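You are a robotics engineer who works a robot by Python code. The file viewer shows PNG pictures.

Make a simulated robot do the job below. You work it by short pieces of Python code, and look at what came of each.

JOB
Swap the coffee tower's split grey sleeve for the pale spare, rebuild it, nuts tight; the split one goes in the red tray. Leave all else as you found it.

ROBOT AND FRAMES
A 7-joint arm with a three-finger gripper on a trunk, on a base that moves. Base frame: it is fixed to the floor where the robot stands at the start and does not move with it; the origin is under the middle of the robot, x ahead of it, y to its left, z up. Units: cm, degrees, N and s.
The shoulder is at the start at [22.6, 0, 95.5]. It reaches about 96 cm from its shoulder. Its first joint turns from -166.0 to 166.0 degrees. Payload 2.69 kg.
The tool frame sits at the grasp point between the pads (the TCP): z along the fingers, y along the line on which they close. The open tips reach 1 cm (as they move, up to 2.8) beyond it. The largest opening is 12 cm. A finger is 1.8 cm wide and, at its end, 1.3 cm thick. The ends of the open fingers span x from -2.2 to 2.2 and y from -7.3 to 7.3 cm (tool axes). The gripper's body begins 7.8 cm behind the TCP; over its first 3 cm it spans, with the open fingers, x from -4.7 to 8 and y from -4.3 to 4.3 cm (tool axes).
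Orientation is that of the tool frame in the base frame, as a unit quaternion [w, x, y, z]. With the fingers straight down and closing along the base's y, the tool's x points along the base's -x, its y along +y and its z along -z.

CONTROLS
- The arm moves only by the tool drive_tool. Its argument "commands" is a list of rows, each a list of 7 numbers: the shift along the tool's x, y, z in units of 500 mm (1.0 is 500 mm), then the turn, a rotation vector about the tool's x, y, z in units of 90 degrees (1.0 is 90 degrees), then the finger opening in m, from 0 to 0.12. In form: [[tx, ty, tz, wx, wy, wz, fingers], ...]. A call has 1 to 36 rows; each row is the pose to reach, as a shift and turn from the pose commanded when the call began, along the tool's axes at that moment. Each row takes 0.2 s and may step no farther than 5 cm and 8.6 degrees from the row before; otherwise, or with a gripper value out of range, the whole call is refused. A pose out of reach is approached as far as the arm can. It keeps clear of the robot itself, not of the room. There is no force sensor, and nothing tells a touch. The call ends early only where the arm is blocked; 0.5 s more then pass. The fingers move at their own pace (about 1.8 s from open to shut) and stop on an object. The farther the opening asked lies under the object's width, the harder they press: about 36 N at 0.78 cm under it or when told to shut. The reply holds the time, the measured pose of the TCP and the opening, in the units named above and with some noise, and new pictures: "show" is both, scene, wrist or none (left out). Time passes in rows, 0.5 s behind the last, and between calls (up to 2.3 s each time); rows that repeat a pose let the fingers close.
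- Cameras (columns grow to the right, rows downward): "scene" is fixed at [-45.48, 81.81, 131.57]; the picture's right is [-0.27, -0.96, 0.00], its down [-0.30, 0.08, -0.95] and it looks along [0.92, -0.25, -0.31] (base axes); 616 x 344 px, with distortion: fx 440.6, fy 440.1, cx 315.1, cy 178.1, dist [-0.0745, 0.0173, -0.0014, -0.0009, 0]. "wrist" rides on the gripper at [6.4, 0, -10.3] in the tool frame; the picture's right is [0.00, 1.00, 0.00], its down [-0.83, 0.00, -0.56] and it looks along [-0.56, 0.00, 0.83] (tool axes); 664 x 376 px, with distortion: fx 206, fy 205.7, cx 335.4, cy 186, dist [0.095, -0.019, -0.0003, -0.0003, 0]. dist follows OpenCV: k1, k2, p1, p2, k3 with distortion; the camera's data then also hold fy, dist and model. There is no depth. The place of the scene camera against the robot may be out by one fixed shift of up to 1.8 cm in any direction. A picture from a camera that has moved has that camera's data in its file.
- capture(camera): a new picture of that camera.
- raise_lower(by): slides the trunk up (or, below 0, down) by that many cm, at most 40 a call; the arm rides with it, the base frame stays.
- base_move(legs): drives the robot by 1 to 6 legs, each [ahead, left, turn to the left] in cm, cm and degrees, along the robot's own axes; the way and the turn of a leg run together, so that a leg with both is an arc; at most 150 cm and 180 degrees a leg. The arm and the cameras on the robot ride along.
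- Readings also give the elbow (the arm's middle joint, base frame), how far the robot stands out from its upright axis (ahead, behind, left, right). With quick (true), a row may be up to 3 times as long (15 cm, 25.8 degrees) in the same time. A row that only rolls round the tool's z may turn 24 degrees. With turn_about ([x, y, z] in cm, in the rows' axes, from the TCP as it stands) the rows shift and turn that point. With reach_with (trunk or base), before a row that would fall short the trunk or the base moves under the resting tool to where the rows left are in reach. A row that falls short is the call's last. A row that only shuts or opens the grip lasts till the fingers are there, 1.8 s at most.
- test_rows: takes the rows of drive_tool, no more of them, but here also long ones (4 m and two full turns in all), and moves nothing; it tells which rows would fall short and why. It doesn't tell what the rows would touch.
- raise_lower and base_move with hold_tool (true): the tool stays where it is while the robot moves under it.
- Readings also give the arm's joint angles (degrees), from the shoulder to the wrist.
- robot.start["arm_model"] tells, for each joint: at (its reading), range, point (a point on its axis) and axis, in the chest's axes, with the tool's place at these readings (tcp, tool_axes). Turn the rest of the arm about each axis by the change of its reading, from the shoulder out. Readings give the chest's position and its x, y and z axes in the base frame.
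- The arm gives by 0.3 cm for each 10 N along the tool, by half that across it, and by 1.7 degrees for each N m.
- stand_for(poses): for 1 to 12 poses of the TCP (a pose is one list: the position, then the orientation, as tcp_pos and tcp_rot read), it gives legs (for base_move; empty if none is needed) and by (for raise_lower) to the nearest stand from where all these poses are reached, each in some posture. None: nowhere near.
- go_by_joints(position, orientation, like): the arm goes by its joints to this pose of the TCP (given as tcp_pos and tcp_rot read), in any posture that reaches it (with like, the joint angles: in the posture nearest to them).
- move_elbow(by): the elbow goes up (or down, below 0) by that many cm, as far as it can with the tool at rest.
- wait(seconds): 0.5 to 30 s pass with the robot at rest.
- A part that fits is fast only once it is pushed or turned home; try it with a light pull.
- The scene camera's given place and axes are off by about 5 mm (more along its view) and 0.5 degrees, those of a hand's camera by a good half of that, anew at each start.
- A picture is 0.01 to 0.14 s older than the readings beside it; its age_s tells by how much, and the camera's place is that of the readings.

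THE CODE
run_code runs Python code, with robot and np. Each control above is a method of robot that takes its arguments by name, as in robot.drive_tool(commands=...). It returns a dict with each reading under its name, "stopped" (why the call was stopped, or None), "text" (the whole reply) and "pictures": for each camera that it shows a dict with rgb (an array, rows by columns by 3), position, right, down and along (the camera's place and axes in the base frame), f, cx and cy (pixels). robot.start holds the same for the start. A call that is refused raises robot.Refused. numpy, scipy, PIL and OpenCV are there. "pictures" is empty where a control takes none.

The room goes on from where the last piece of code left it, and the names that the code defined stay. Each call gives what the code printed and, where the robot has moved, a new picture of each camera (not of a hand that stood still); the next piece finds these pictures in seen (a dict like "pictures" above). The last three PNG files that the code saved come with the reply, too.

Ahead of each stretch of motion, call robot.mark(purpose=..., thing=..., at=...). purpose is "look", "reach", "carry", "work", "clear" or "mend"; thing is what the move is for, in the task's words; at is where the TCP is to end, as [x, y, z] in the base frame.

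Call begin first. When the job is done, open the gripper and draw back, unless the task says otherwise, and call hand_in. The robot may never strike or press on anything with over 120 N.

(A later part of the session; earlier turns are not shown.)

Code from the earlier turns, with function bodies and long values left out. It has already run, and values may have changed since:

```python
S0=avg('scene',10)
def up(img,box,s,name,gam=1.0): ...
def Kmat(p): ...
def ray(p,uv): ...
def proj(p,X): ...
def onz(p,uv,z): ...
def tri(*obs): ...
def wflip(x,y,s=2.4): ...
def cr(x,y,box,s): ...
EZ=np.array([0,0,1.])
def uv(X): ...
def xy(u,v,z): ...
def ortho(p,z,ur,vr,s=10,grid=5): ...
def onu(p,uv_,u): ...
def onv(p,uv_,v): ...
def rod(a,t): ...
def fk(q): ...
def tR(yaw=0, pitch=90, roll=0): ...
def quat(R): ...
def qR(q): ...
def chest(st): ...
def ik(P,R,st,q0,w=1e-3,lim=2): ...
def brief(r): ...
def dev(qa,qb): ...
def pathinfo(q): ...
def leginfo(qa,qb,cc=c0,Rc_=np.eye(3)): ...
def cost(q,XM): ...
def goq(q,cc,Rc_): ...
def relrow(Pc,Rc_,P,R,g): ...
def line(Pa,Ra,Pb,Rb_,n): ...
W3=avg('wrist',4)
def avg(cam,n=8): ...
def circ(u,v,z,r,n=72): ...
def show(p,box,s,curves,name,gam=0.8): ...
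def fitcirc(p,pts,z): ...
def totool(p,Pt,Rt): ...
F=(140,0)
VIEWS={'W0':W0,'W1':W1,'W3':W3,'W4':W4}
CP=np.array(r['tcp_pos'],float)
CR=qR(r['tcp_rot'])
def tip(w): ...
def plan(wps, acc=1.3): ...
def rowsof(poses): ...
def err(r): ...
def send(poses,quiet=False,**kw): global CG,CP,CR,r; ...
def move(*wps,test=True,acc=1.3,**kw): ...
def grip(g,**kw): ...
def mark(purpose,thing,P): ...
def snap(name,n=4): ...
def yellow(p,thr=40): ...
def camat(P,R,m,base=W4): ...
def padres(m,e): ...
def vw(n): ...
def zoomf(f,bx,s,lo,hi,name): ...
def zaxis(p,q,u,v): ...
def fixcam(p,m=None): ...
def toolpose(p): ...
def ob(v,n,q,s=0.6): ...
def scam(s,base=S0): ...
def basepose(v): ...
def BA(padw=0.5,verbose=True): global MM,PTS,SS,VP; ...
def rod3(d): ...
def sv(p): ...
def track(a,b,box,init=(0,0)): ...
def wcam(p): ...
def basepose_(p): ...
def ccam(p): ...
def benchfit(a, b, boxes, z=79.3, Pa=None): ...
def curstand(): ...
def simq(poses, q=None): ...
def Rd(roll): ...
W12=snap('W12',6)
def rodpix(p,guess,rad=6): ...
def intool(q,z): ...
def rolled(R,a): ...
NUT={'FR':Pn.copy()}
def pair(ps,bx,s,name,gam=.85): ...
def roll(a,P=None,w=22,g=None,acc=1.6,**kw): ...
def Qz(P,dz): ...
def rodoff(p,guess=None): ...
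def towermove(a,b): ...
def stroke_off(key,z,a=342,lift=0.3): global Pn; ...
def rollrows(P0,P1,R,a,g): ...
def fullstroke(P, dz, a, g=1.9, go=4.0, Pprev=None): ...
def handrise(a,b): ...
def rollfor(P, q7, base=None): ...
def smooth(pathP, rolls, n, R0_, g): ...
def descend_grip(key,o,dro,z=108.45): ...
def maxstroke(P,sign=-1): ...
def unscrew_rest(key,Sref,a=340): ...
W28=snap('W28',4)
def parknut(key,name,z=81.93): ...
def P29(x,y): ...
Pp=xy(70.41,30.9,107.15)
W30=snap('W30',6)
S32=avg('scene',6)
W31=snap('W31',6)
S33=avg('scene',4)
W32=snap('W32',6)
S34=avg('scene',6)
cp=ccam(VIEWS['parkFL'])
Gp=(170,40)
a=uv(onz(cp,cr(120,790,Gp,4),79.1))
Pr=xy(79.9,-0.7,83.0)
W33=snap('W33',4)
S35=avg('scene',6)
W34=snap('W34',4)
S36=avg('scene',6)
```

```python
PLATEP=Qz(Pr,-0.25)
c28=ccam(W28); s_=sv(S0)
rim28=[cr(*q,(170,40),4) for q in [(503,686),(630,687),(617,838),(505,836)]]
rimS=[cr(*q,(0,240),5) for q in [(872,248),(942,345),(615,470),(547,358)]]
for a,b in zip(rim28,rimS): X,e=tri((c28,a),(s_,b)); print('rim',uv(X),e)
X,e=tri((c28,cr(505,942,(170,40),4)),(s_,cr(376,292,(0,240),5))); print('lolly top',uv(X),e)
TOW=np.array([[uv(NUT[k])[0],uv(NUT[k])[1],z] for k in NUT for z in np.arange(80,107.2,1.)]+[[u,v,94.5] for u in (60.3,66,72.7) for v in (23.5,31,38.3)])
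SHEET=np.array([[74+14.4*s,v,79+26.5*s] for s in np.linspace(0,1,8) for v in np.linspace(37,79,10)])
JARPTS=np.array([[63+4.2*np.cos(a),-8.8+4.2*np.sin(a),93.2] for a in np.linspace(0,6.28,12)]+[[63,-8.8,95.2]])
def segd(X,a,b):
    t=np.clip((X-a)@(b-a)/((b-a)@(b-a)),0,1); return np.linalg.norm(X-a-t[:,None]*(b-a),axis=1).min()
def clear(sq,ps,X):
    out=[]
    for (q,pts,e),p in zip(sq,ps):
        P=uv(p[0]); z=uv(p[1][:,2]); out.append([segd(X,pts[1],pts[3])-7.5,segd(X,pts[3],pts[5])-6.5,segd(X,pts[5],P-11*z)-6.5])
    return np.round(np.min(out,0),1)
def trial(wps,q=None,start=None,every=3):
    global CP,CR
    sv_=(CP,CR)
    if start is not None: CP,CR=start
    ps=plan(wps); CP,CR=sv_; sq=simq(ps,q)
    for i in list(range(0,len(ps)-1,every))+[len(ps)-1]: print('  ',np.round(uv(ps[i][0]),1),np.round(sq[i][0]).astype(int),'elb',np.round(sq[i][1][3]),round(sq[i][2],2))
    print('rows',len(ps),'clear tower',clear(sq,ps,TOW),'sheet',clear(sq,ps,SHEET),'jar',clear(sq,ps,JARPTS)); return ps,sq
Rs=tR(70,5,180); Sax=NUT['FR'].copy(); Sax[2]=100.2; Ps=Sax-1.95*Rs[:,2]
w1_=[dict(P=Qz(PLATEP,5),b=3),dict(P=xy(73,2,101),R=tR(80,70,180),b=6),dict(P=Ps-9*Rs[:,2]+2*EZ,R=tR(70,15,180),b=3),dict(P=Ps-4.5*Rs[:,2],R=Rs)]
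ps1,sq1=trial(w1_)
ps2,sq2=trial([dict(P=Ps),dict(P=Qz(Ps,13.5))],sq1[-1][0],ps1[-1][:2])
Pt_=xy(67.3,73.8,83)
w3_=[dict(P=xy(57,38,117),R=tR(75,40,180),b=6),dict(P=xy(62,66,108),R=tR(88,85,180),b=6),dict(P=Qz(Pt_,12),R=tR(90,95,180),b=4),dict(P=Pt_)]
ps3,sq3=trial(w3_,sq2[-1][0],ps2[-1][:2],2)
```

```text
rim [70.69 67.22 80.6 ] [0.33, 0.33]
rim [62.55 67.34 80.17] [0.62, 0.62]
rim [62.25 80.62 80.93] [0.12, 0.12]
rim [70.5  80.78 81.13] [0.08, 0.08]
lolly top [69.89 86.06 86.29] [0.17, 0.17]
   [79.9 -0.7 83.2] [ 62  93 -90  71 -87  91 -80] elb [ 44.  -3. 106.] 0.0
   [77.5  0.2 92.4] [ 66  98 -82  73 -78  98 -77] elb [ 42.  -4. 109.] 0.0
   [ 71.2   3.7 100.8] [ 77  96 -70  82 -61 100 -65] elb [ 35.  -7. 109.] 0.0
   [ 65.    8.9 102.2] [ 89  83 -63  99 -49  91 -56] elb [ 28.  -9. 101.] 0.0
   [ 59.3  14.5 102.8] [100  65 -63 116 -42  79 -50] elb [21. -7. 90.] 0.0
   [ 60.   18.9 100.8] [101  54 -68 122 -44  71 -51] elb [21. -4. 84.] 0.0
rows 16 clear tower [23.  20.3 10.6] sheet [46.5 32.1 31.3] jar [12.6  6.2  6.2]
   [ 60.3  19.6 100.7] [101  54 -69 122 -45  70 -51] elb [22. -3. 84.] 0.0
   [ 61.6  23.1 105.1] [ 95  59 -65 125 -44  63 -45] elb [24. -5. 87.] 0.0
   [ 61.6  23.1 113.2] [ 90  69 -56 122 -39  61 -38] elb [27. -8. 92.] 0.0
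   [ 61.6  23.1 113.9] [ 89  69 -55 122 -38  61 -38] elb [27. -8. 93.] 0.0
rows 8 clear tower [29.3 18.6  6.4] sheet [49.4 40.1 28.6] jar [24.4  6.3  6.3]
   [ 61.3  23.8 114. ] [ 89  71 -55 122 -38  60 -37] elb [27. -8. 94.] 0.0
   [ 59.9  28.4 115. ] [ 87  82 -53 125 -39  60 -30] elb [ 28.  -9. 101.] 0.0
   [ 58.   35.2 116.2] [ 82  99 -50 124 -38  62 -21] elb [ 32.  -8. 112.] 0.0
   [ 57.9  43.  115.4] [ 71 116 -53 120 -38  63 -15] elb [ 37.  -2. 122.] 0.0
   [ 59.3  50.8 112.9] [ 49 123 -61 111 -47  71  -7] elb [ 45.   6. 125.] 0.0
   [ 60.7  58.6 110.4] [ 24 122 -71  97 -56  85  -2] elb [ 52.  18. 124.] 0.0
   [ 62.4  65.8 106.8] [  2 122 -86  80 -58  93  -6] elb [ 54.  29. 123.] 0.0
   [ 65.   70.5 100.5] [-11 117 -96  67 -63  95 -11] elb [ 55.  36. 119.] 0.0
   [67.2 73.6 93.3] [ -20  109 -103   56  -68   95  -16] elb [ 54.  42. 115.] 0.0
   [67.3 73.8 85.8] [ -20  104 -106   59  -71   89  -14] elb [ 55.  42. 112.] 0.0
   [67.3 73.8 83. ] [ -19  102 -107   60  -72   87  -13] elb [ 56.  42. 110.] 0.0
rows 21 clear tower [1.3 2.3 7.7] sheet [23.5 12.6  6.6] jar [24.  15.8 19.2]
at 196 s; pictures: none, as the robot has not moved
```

```python
for p_ in (10,14):
    Rs=tR(70,p_,180); Ps=Sax-1.8*Rs[:,2]
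    w1_=[dict(P=Qz(PLATEP,5),b=3),dict(P=xy(73,2,101),R=tR(80,70,180),b=6),dict(P=Ps-9*Rs[:,2]+1.5*EZ,R=tR(70,p_+10,180),b=3),dict(P=Ps-4.5*Rs[:,2],R=Rs)]
    ps1,sq1=trial(w1_,every=30)
    ps2,sq2=trial([dict(P=Ps),dict(P=Qz(Ps,13.5))],sq1[-1][0],ps1[-1][:2],30)
    Pt_=xy(66.5,74.8,82.7)
    w3_=[dict(P=xy(58,38,117),R=tR(75,45,180),b=6),dict(P=xy(62,66,108),R=tR(88,88,180),b=6),dict(P=Qz(Pt_,12),R=tR(90,90+p_,180),b=4),dict(P=Pt_)]
    ps3,sq3=trial(w3_,sq2[-1][0],ps2[-1][:2],3)
```

```text
[79.9 -0.7 83.2] [ 62  93 -90  71 -87  91 -80] elb [ 44.  -3. 106.] 0.0
   [ 60.1  19.1 101.3] [100  59 -67 122 -45  71 -49] elb [22. -5. 86.] 0.0
rows 16 clear tower [23.  20.3 10.5] sheet [46.5 32.1 31.3] jar [12.6  6.5  8.1]
   [ 60.4  19.8 101.2] [ 99  59 -68 123 -46  70 -49] elb [22. -5. 86.] 0.0
   [ 61.6  23.2 114. ] [ 89  73 -54 121 -39  63 -36] elb [27. -8. 95.] 0.0
rows 8 clear tower [29.4 18.5  6.1] sheet [49.5 40.4 28.7] jar [24.2  8.2  8.3]
   [ 61.4  24.  114.2] [ 89  75 -54 121 -39  63 -35] elb [28. -9. 96.] 0.0
   [ 59.5  31.8 115.8] [ 83  95 -51 122 -39  64 -24] elb [ 31.  -8. 109.] 0.0
   [ 58.8  43.2 115.3] [ 68 119 -55 116 -39  68 -14] elb [ 38.  -0. 123.] 0.0
   [ 60.4  55.  111.5] [ 32 123 -68 102 -53  83  -3] elb [ 50.  14. 124.] 0.0
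   [ 62.4  66.2 106.6] [ -1 122 -88  77 -59  97  -7] elb [ 54.  31. 123.] 0.0
   [65.7 73.3 96.9] [ -22  112 -102   54  -67  101  -15] elb [ 53.  43. 116.] 0.0
   [66.5 74.8 85.6] [ -25  103 -107   52  -72   95  -15] elb [ 54.  45. 111.] 0.0
   [66.5 74.8 82.7] [ -25  101 -108   53  -73   92  -15] elb [ 54.  45. 109.] 0.0
rows 21 clear tower [4.2 5.2 8.1] sheet [24.4 13.   7.2] jar [23.9 17.2 21.3]
   [79.9 -0.7 83.2] [ 62  93 -90  71 -87  91 -80] elb [ 44.  -3. 106.] 0.0
   [ 60.1  19.2 101.7] [ 99  62 -66 122 -45  72 -47] elb [22. -6. 88.] 0.0
rows 15 clear tower [23.  20.3 10.3] sheet [46.5 32.1 31.3] jar [12.6  6.5  8.1]
   [ 60.4  19.9 101.5] [ 99  62 -67 123 -46  71 -47] elb [22. -6. 88.] 0.0
   [ 61.6  23.3 114.1] [ 89  76 -54 120 -39  65 -35] elb [28. -9. 97.] 0.0
rows 8 clear tower [29.5 18.1  5.9] sheet [49.6 40.6 28.9] jar [24.2  9.7  9.8]
   [ 61.4  24.1 114.3] [ 88  78 -53 120 -40  65 -34] elb [28. -9. 98.] 0.0
   [ 59.3  32.6 115.9] [ 82  97 -51 122 -39  65 -22] elb [ 31.  -8. 111.] 0.0
   [ 58.9  44.4 114.9] [ 65 121 -56 115 -39  68 -14] elb [ 39.   1. 124.] 0.0
   [ 60.6  55.9 111.2] [ 28 120 -67 100 -56  87  -1] elb [ 52.  15. 123.] 0.0
   [ 62.6  66.7 106.1] [ -3 121 -89  75 -60  98  -7] elb [ 54.  32. 122.] 0.0
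   [65.8 73.5 96.5] [ -26  111 -104   48  -69  105  -17] elb [ 52.  45. 116.] 0.0
   [66.5 74.8 85.4] [ -29  102 -108   46  -73   99  -17] elb [ 53.  47. 110.] 0.0
   [66.5 74.8 82.7] [ -29  100 -109   47  -74   97  -17] elb [ 53.  47. 109.] 0.0
rows 21 clear tower [6.4 7.4 8.5] sheet [25.1 12.9  7. ] jar [24.  18.3 22.9]
at 196 s; pictures: none, as the robot has not moved
```

```python
mark('clear','top plate',Qz(PLATEP,5))
send([(PLATEP,CR,3.6),(PLATEP,CR,5.8)])
W35=snap('W35',4); print('plate shift',track(W34,W35,(140,28,180,66)),track(W34,W35,(335,152,360,176)))
p_=12; Rs=tR(70,p_,180); Ps=Sax-1.8*Rs[:,2]
mark('reach','split grey sleeve',Ps)
move(dict(P=Qz(PLATEP,5),b=2.5,v=2.5),dict(P=xy(73,2,101),R=tR(80,70,180),b=6,g=4.2),dict(P=Ps-9*Rs[:,2]+1.5*EZ,R=tR(70,p_+10,180),b=3),dict(P=Ps-4.5*Rs[:,2],R=Rs,v=2.5))
W36=snap('W36',6); S37=avg('scene',8); c36=ccam(W36)
def vline(P,z0,z1): return np.array([np.r_[P[:2],z] for z in np.linspace(z0,z1,10)])
u_,v_=uv(NUT['FR'])[:2]
show(W36,(220,0,460,290),4.5,[vline(NUT['FR'],94.6,107.05)],'a.png') if False else None
pw=dict(c36); show(pw,(220,0,460,290),4.5,[vline(NUT['FR'],94.6,107.05),circ(u_,v_,104.55,.9),circ(u_,v_,94.6,.9),circ(u_,v_,107.05,.35)],'a.png')
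pair([S37],(290,130,420,230),10,'b.png')
```

```text
t197.0 n2 at [79.9  -0.7  82.75] dp [ 0.05 -0.07 -0.01] dr [-0.1  -0.06  0.04] g 5.74 q [ 62  93 -90  72 -87  91 -80] elb [ 44.  -3. 105.] trunk 0.0
plate shift (array([0.24, 0.29], dtype=float32), 0.999) (array([-0.04,  0.18], dtype=float32), 0.997)
t200.4 n15 at [ 60.12  19.11 101.51] dp [ 0.07 -0.01 -0.11] dr [-0.23 -0.12 -0.24] g 4.16 q [100  61 -67 123 -45  71 -48] elb [22. -6. 87.] trunk 0.0
at 200 s; pictures: scene, wrist, a.png, b.png
```

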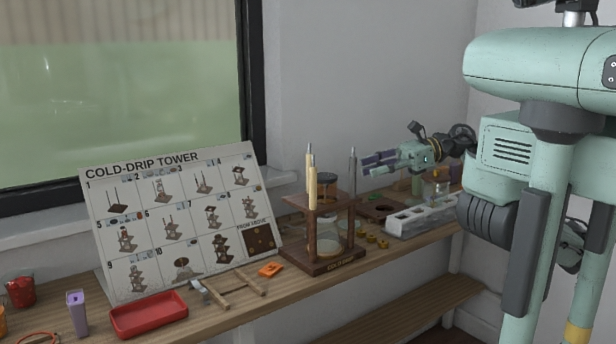

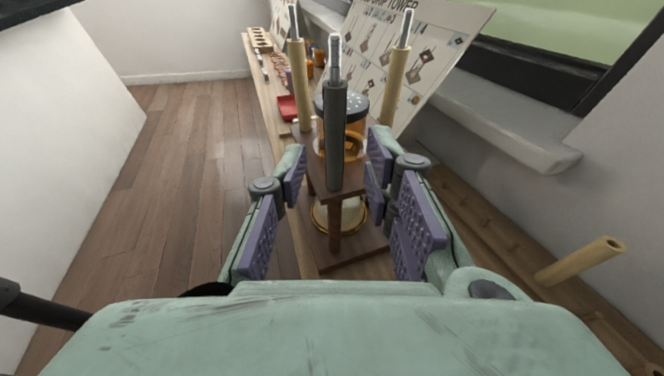

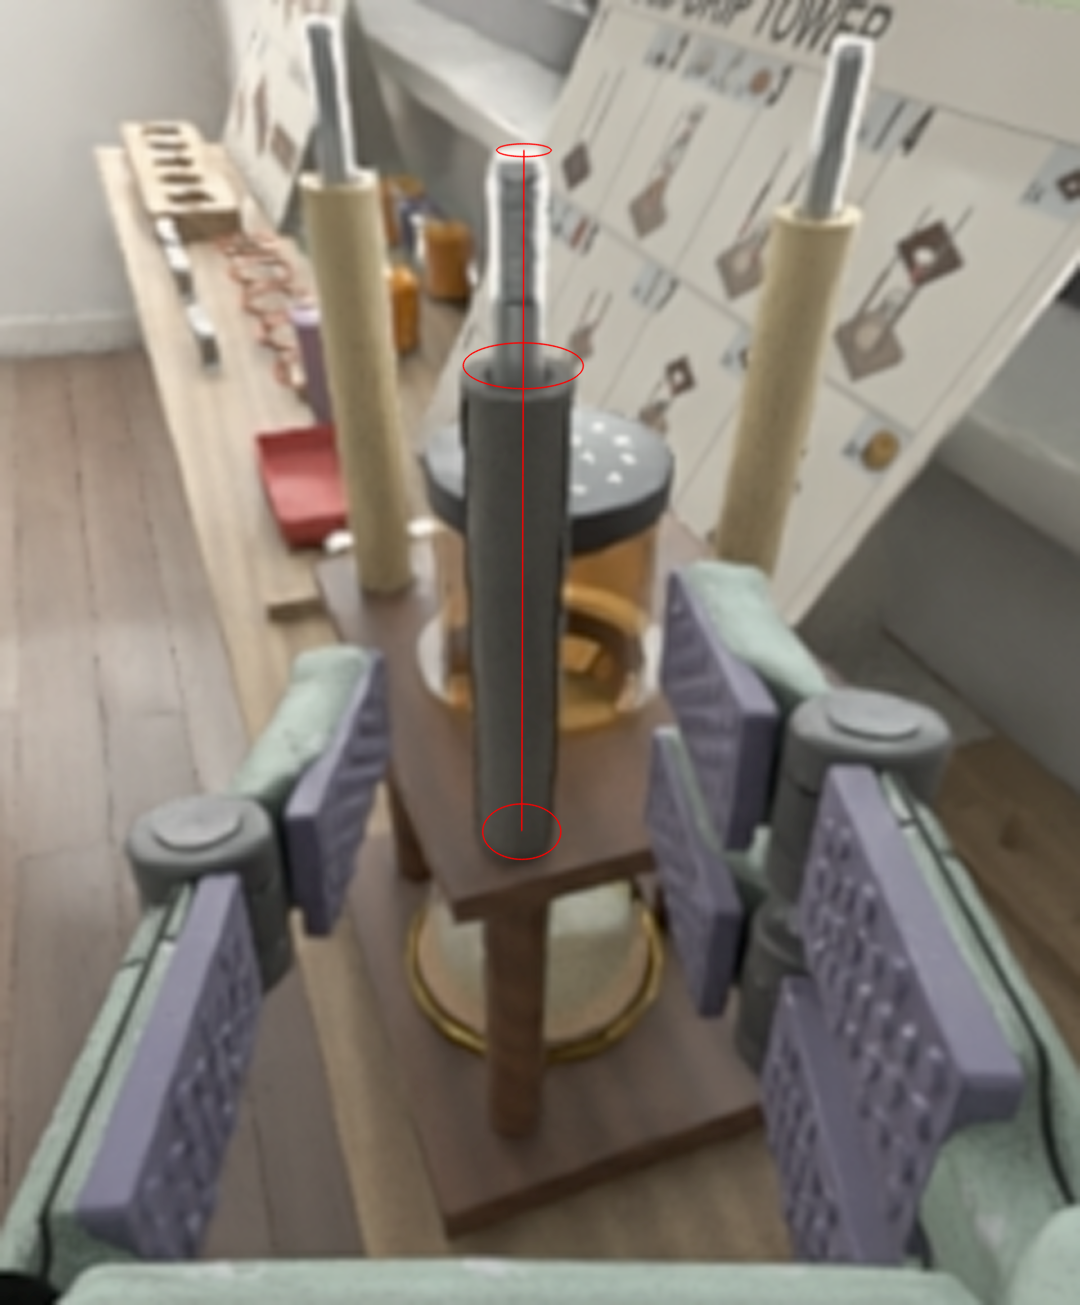

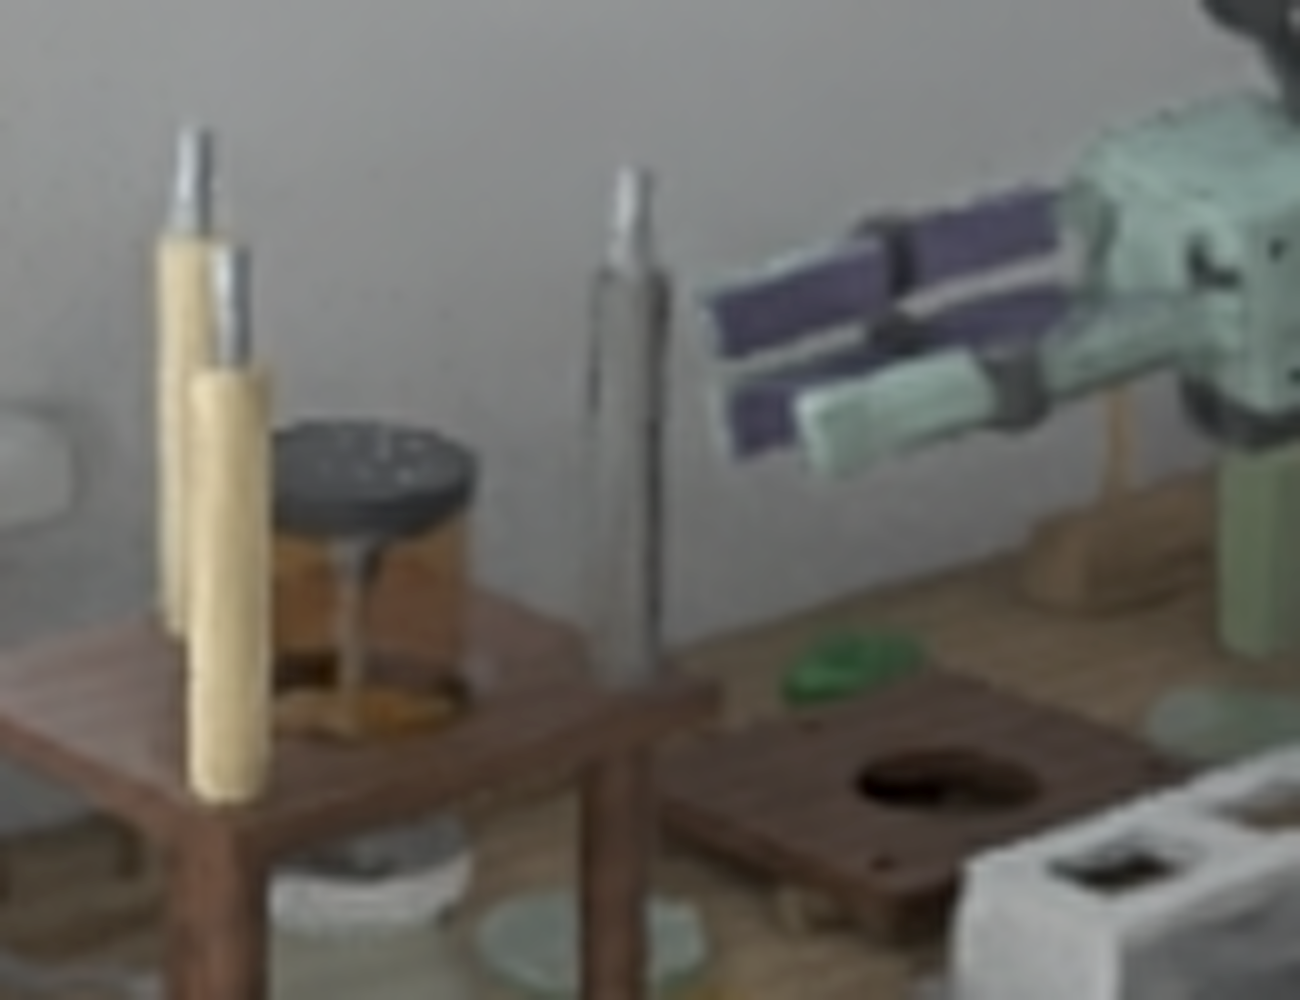

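```python
Ps=Ps+Rs@np.array([0,-0.08,0])
move(dict(P=Ps,v=1.8,g=3.6),test=False)
W37=snap('W37',4)
grip(1.0)
W38=snap('W38',4); S38=avg('scene',4); print('tower',towermove(S32,S38))
mark('carry','split grey sleeve, to the red tray',xy(66.5,74.8,82.7))
move(dict(P=Qz(Ps,13.6),v=2.2))
W39=snap('W39',4); S39=avg('scene',6); print('tower',towermove(S32,S39))
pair([W37,W38,W39],(270,0,400,280),4,'a.png'); pair([S39],(290,80,420,200),9,'b.png')
```

```text
t201.6 n4 at [ 61.55  23.27 100.57] dp [ 0.13  0.2  -0.11] dr [-0.23 -0.12 -0.24] g 3.56 q [ 97  61 -70 126 -49  64 -46] elb [24. -6. 87.] trunk 0.0
t202.8 n1 at [ 61.55  23.27 100.57] dp [ 0.13  0.19 -0.09] dr [-0.23 -0.12 -0.24] g 1.67 q [ 97  61 -70 126 -49  64 -46] elb [24. -6. 87.] trunk 0.0
tower [-0.02 -0.03]
t204.9 n8 at [ 61.55  23.27 114.17] dp [-0.01  0.02 -0.06] dr [-0.15 -0.08 -0.19] g 1.65 q [ 89  76 -54 120 -39  63 -35] elb [27. -9. 97.] trunk 0.0
tower [-0.01 -0.03]
at 205 s; pictures: scene, wrist, a.png, b.png
```

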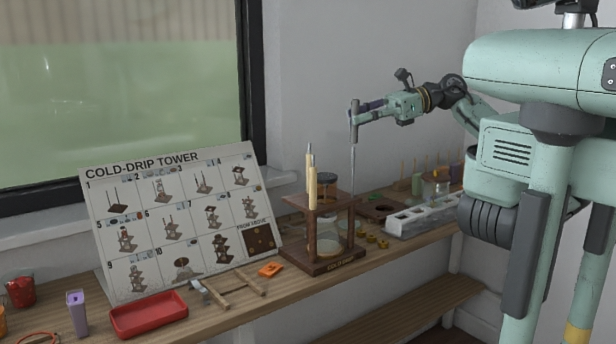

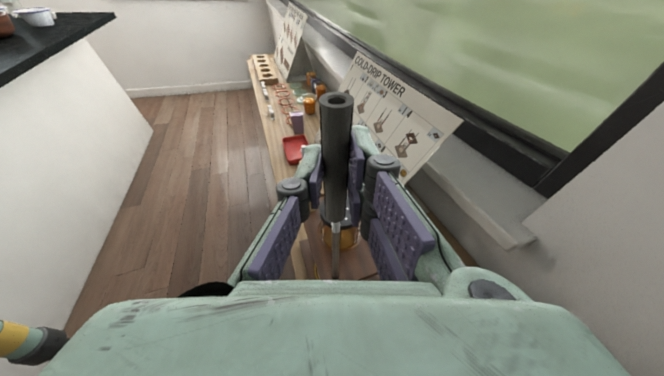

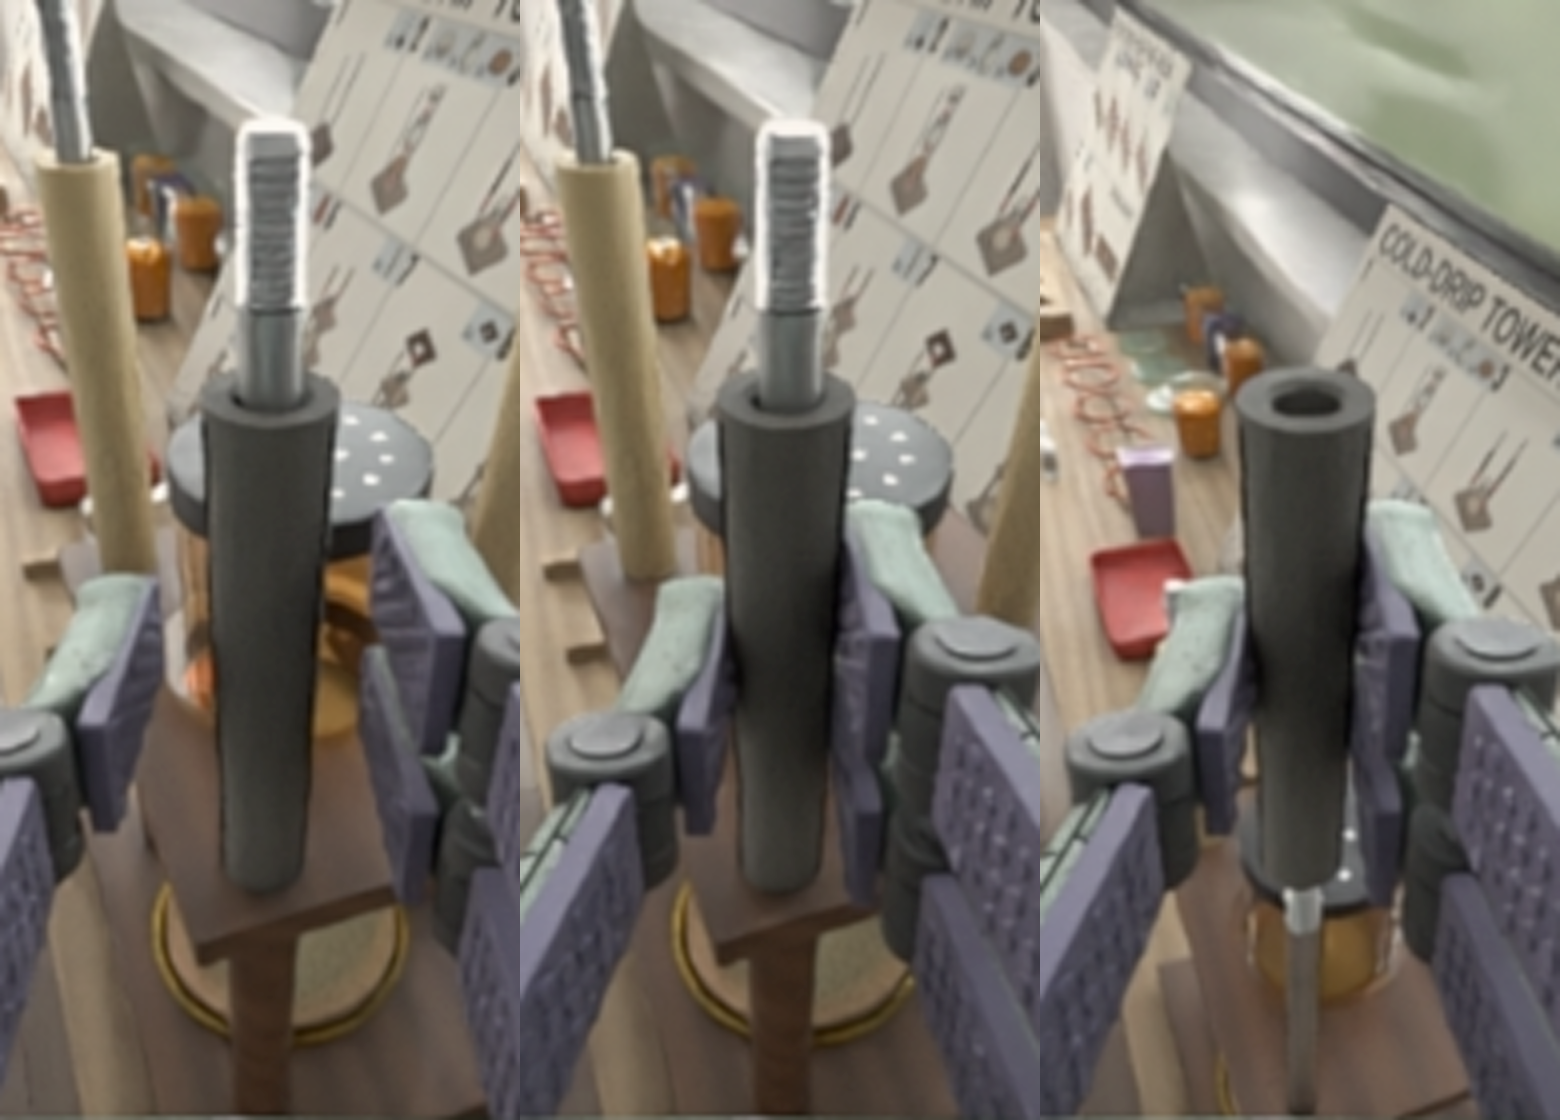

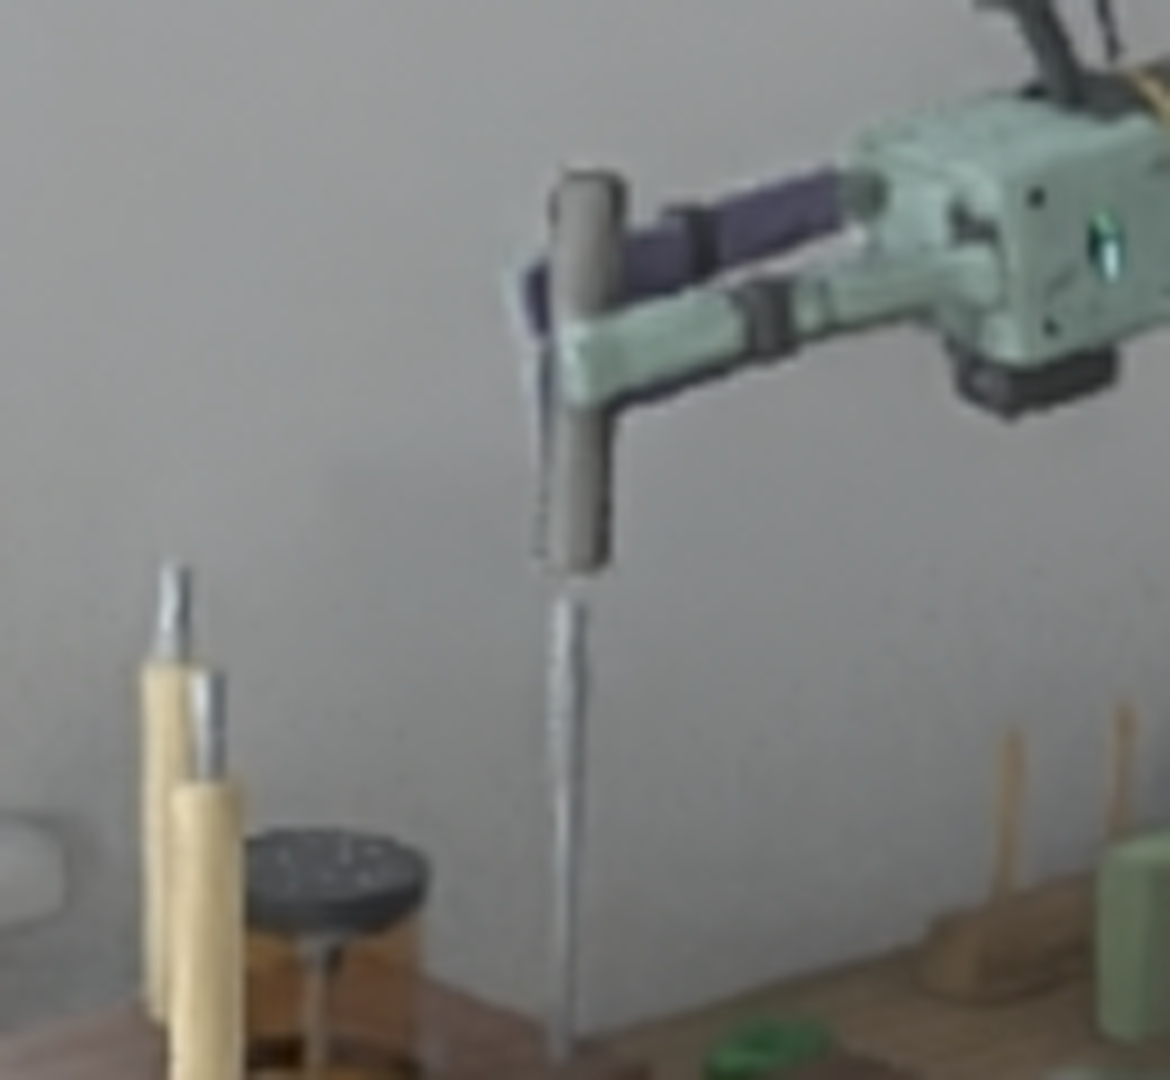

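```python
Rt_=tR(90,100,180); Pt_=xy(66.5,75.0,82.55)
w3_=[dict(P=xy(60.3,25.5,115.6),R=tR(70,17,180),b=1.5,v=3),dict(P=xy(57.5,38,117),R=tR(75,45,180),b=6),dict(P=xy(62,66,108),R=tR(88,88,180),b=6),dict(P=Qz(Pt_,10),R=Rt_)]
ps3,sq3=trial(w3_,every=4)
move(*w3_)
W40=snap('W40',4); S40=avg('scene',4)
up(W40['rgb'],(170,0,500,290),4,'a.png',0.85)
ps4,sq4=trial([dict(P=Pt_)])
```

```text
[ 61.2  24.  114.6] [ 89  78 -53 121 -38  63 -34] elb [27. -9. 98.] 0.0
   [ 58.3  35.3 116.5] [ 80 105 -50 121 -38  65 -20] elb [ 32.  -7. 115.] 0.0
   [ 59.5  50.7 112.9] [ 43 119 -60 108 -52  80  -3] elb [ 48.   8. 123.] 0.0
   [ 62.2  65.5 107.1] [  0 122 -86  78 -59  97  -6] elb [ 54.  30. 123.] 0.0
   [65.8 73.7 94.8] [ -23  110 -102   53  -69  101  -15] elb [ 53.  43. 115.] 0.0
   [66.5 75.  92.6] [ -28  107 -105   46  -71  101  -18] elb [ 52.  46. 113.] 0.0
rows 19 clear tower [5.9 6.9 9.2] sheet [27.8 17.7 11.9] jar [24.5 18.2 22.4]
t209.2 n19 at [66.5  75.   92.55] dp [-0.04  0.02  0.11] dr [0.23 0.   0.2 ] g 1.65 q [-27 104 -97  47 -78 104 -17] elb [ 53.  46. 112.] trunk 0.0
   [66.5 75.  91.8] [-27 104 -98  47 -78 103 -16] elb [ 53.  46. 112.] 0.0
   [66.5 75.  84.8] [ -25   99 -100   51  -80   98  -14] elb [ 54.  45. 108.] 0.0
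   [66.5 75.  82.6] [ -25   97 -100   52  -80   96  -14] elb [ 54.  45. 107.] 0.0
rows 6 clear tower [ 3.7  4.7 32.1] sheet [23.3 12.9  7.1] jar [40.4 45.8 75.2]
at 209 s; pictures: scene, wrist, a.png
```

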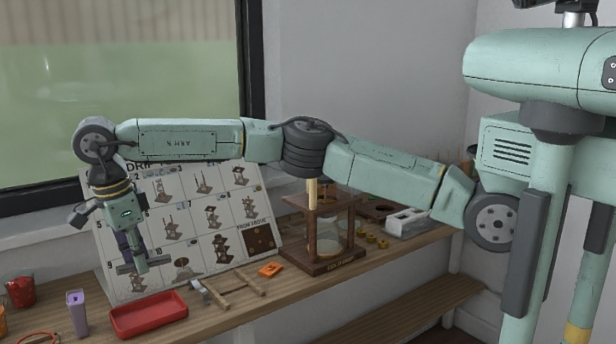

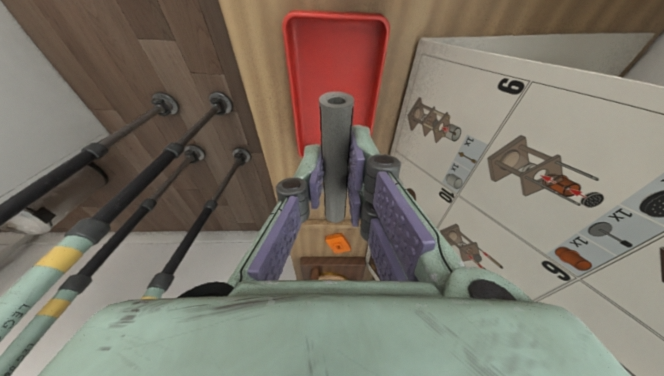

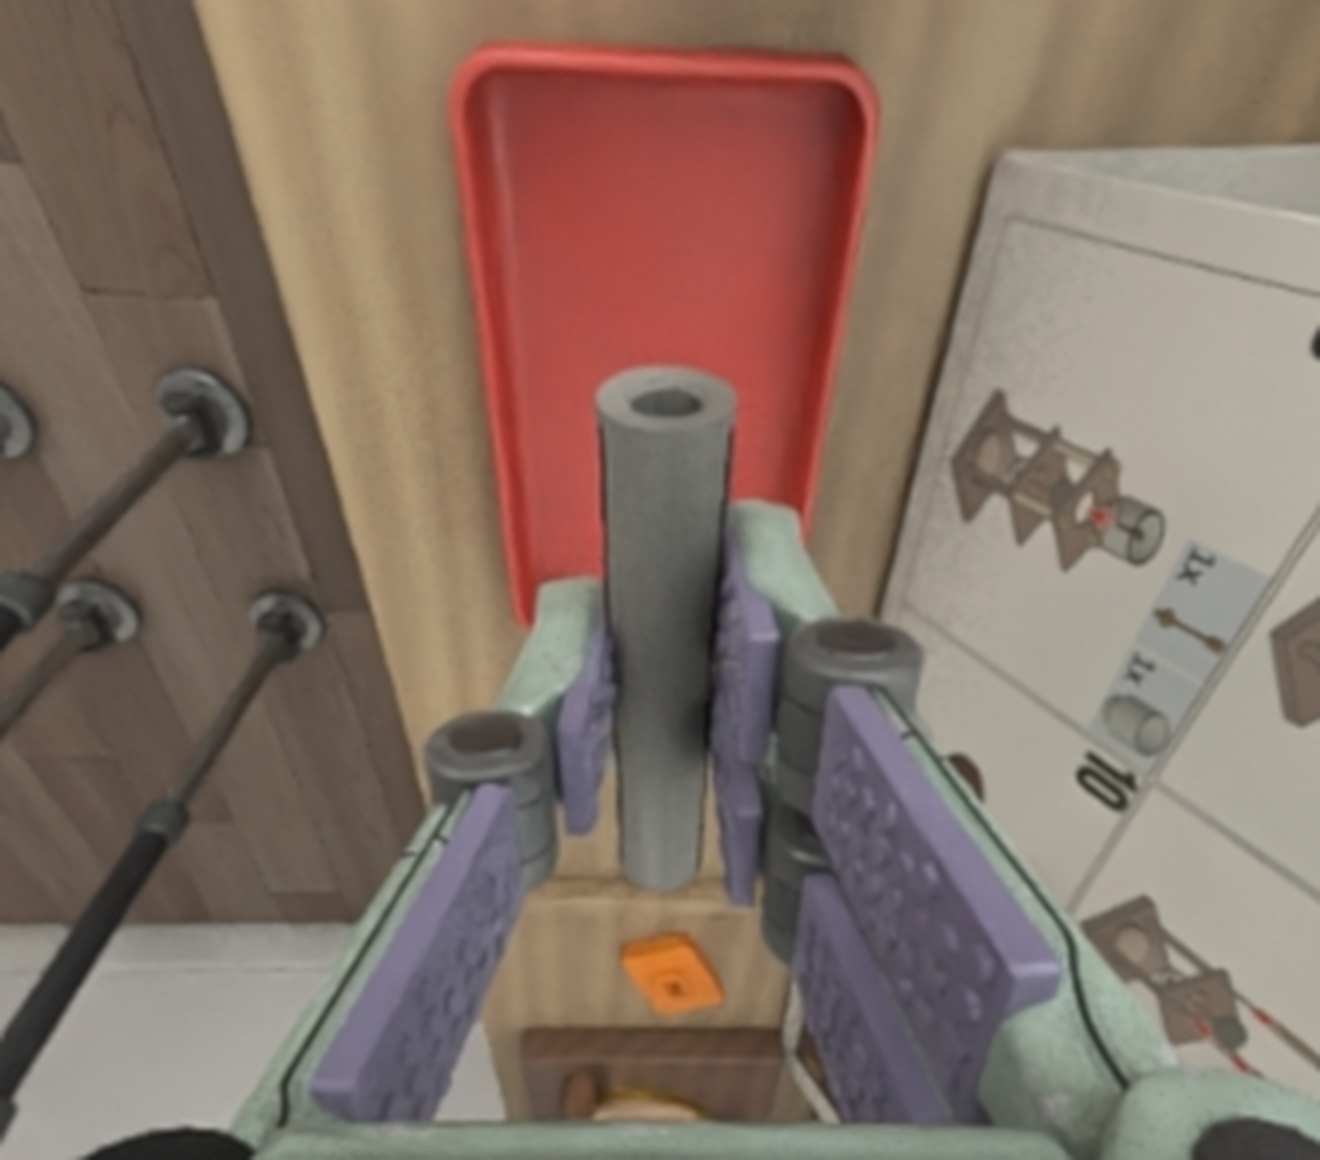

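```python
c40=ccam(W40)
for q in [(660,72),(462,110),(870,110),(520,620)]: print(uv(onz(c40,cr(*q,(170,0),4),81.0)))
Pt_=xy(66.45,74.85,82.55)
move(dict(P=Qz(Pt_,1.5),v=3),dict(P=Pt_,v=0.9))
W41=snap('W41',3); S41=avg('scene',4)
mark('clear','split grey sleeve',Qz(Pt_,12))
grip(3.4)
W42=snap('W42',3); S42=avg('scene',4)
pair([W41,W42],(240,0,430,280),4,'a.png'); pair([S41,S42],(95,260,200,344),7,'b.png')
```

```text
[66.4  80.82 81.  ]
[62.55 80.24 81.  ]
[70.48 80.26 81.  ]
[62.16 68.35 81.  ]
t210.9 n7 at [66.45 74.85 82.55] dp [-0.03  0.1   0.04] dr [0.23 0.   0.2 ] g 1.65 q [ -25   97 -100   52  -80   96  -14] elb [ 54.  45. 107.] trunk 0.0
t211.7 n1 at [66.45 74.85 82.55] dp [0.06 0.15 0.02] dr [-0.05  0.22  0.18] g 3.35 q [ -25   97 -100   52  -80   96  -14] elb [ 55.  45. 107.] trunk 0.0
at 212 s; pictures: scene, wrist, a.png, b.png
```

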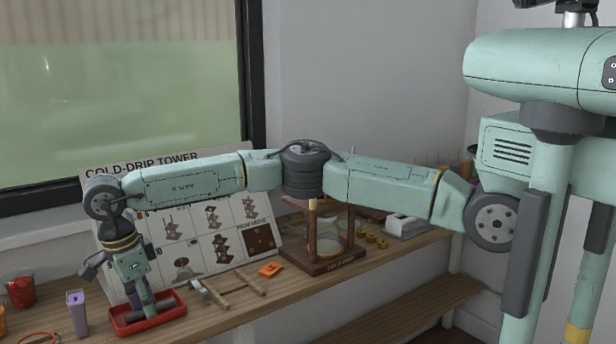

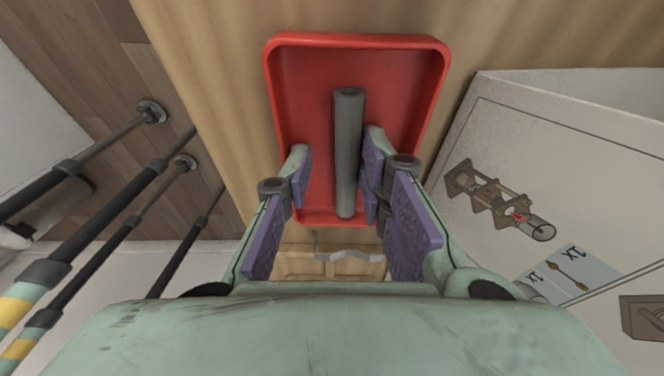

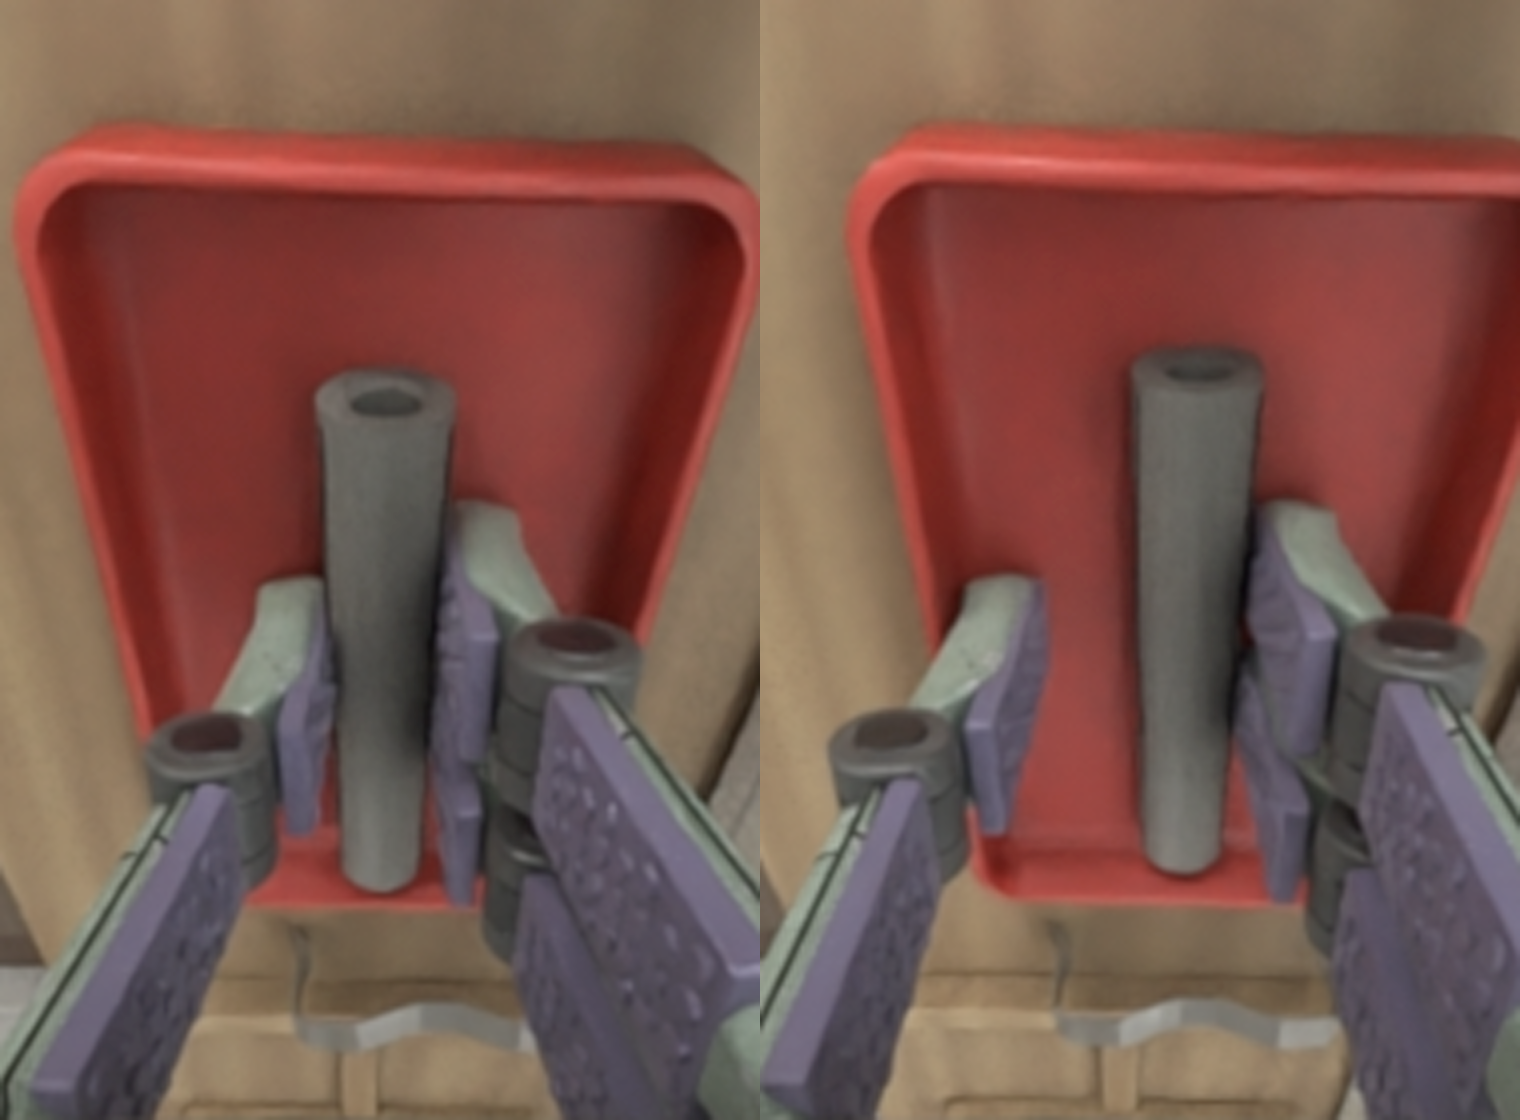

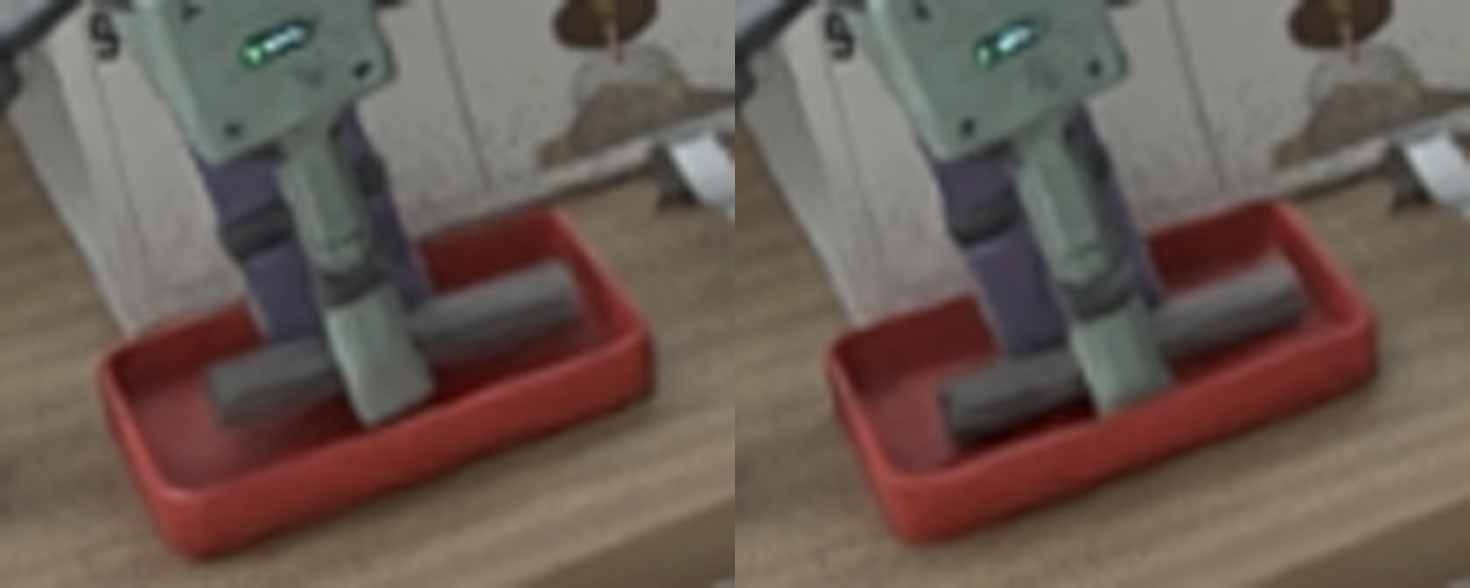

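```python
SP=PTS['spare'].copy(); print(uv(SP)); print(uv(tri((ccam(W36),(615,243)),(ccam(W12),(102,35)),(fixcam(W3),cr(972,331,F,6)))[0]))
Rq=tR(8,30,180); Qax=xy(87.35,12.1,87.0); Pq=Qax-1.2*Rq[:,2]
wq=[dict(P=Qz(Pt_,12),b=4,v=3.5),dict(P=xy(62,66,108),R=tR(88,88,180),b=6,g=4.2),dict(P=xy(59,38,116),R=tR(62,55,180),b=8),dict(P=xy(68,14,110),R=tR(25,38,180),b=8),dict(P=Pq-11*Rq[:,2]+1*EZ,R=Rq,b=3),dict(P=Pq-5*Rq[:,2],v=2.5)]
psq,sqq=trial(wq,every=2)
ps5,sq5=trial([dict(P=Pq),dict(P=Qz(Pq,6))],sqq[-1][0],psq[-1][:2])
```

```text
[87.41 12.17 89.72]
[87.26 12.16 89.76]
   [66.4 74.8 83.5] [ -25   98 -100   52  -80   97  -14] elb [ 55.  45. 108.] 0.0
   [66.4 74.8 89.1] [-26 102 -98  50 -78 101 -15] elb [ 54.  45. 111.] 0.0
   [65.8 73.6 96.2] [-23 107 -95  52 -75 105 -14] elb [ 54.  43. 114.] 0.0
   [ 63.7  69.3 103. ] [-10 113 -87  68 -69 104  -7] elb [ 55.  36. 118.] 0.0
   [ 61.8  63.4 108.4] [  5 117 -77  83 -64 100   0] elb [ 55.  27. 121.] 0.0
   [ 60.9  55.5 111. ] [ 25 117 -65  99 -62  93   7] elb [ 54.  16. 121.] 0.0
   [ 60.   47.5 113.3] [ 42 112 -53 111 -61  90  11] elb [ 50.   7. 119.] 0.0
   [ 59.8  39.3 114.9] [ 57 104 -44 118 -61  88  13] elb [ 45.  -1. 115.] 0.0
   [ 61.5  31.2 114.3] [ 68  96 -41 122 -65  87  13] elb [ 39.  -6. 110.] 0.0
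   [ 64.4  23.6 112.4] [ 77  88 -43 125 -74  85  13] elb [ 34.  -8. 105.] 0.0
   [ 67.6  16.5 109.6] [ 84  81 -47 125 -84  81  13] elb [ 30.  -9. 101.] 0.0
   [ 71.6  12.6 103.5] [  87   73  -56  128 -101   74   17] elb [29. -8. 95.] 0.0
   [75.6 11.1 96.4] [  88   64  -67  128 -120   68   21] elb [28. -6. 89.] 0.0
   [79.8 11.  91.8] [  84   60  -72  123 -129   63   21] elb [30. -5. 87.] 0.0
   [82.  11.4 90.1] [  82   59  -73  120 -132   61   21] elb [32. -4. 86.] 0.0
rows 29 clear tower [3.6 4.6 7. ] sheet [23.5 13.4  7.7] jar [18.6  6.8  8.9]
   [82.7 11.5 89.7] [  81   59  -74  119 -132   60   21] elb [32. -4. 86.] 0.0
   [86.3 12.  91.2] [  74   62  -71  112 -132   60   22] elb [36. -4. 88.] 0.0
   [86.3 12.  93.6] [  73   65  -69  112 -129   62   22] elb [36. -4. 90.] 0.0
rows 6 clear tower [25.2  8.9  6.8] sheet [46.3 26.2 20.3] jar [15.5  5.3  8.9]
at 212 s; pictures: none, as the robot has not moved
```

```python
mark('reach','pale spare sleeve',Pq)
move(*wq)
W43=snap('W43',6); S43=avg('scene',6); c43=ccam(W43)
show(c43,(220,0,460,290),4.5,[vline(Qax,79.8,89.75),circ(87.35,12.1,89.75,.83),circ(87.35,12.1,79.8,.83)],'a.png',0.7)
print('tower',towermove(S32,S43))
```

```text
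t217.8 n29 at [82.03 11.35 90.1 ] dp [-0.03 -0.03  0.01] dr [-0.23  0.04 -0.  ] g 4.18 q [  79   55  -69  120 -133   65   17] elb [32. -3. 84.] trunk 0.0
tower [-0.01 -0.05]
at 218 s; pictures: scene, wrist, a.png
```

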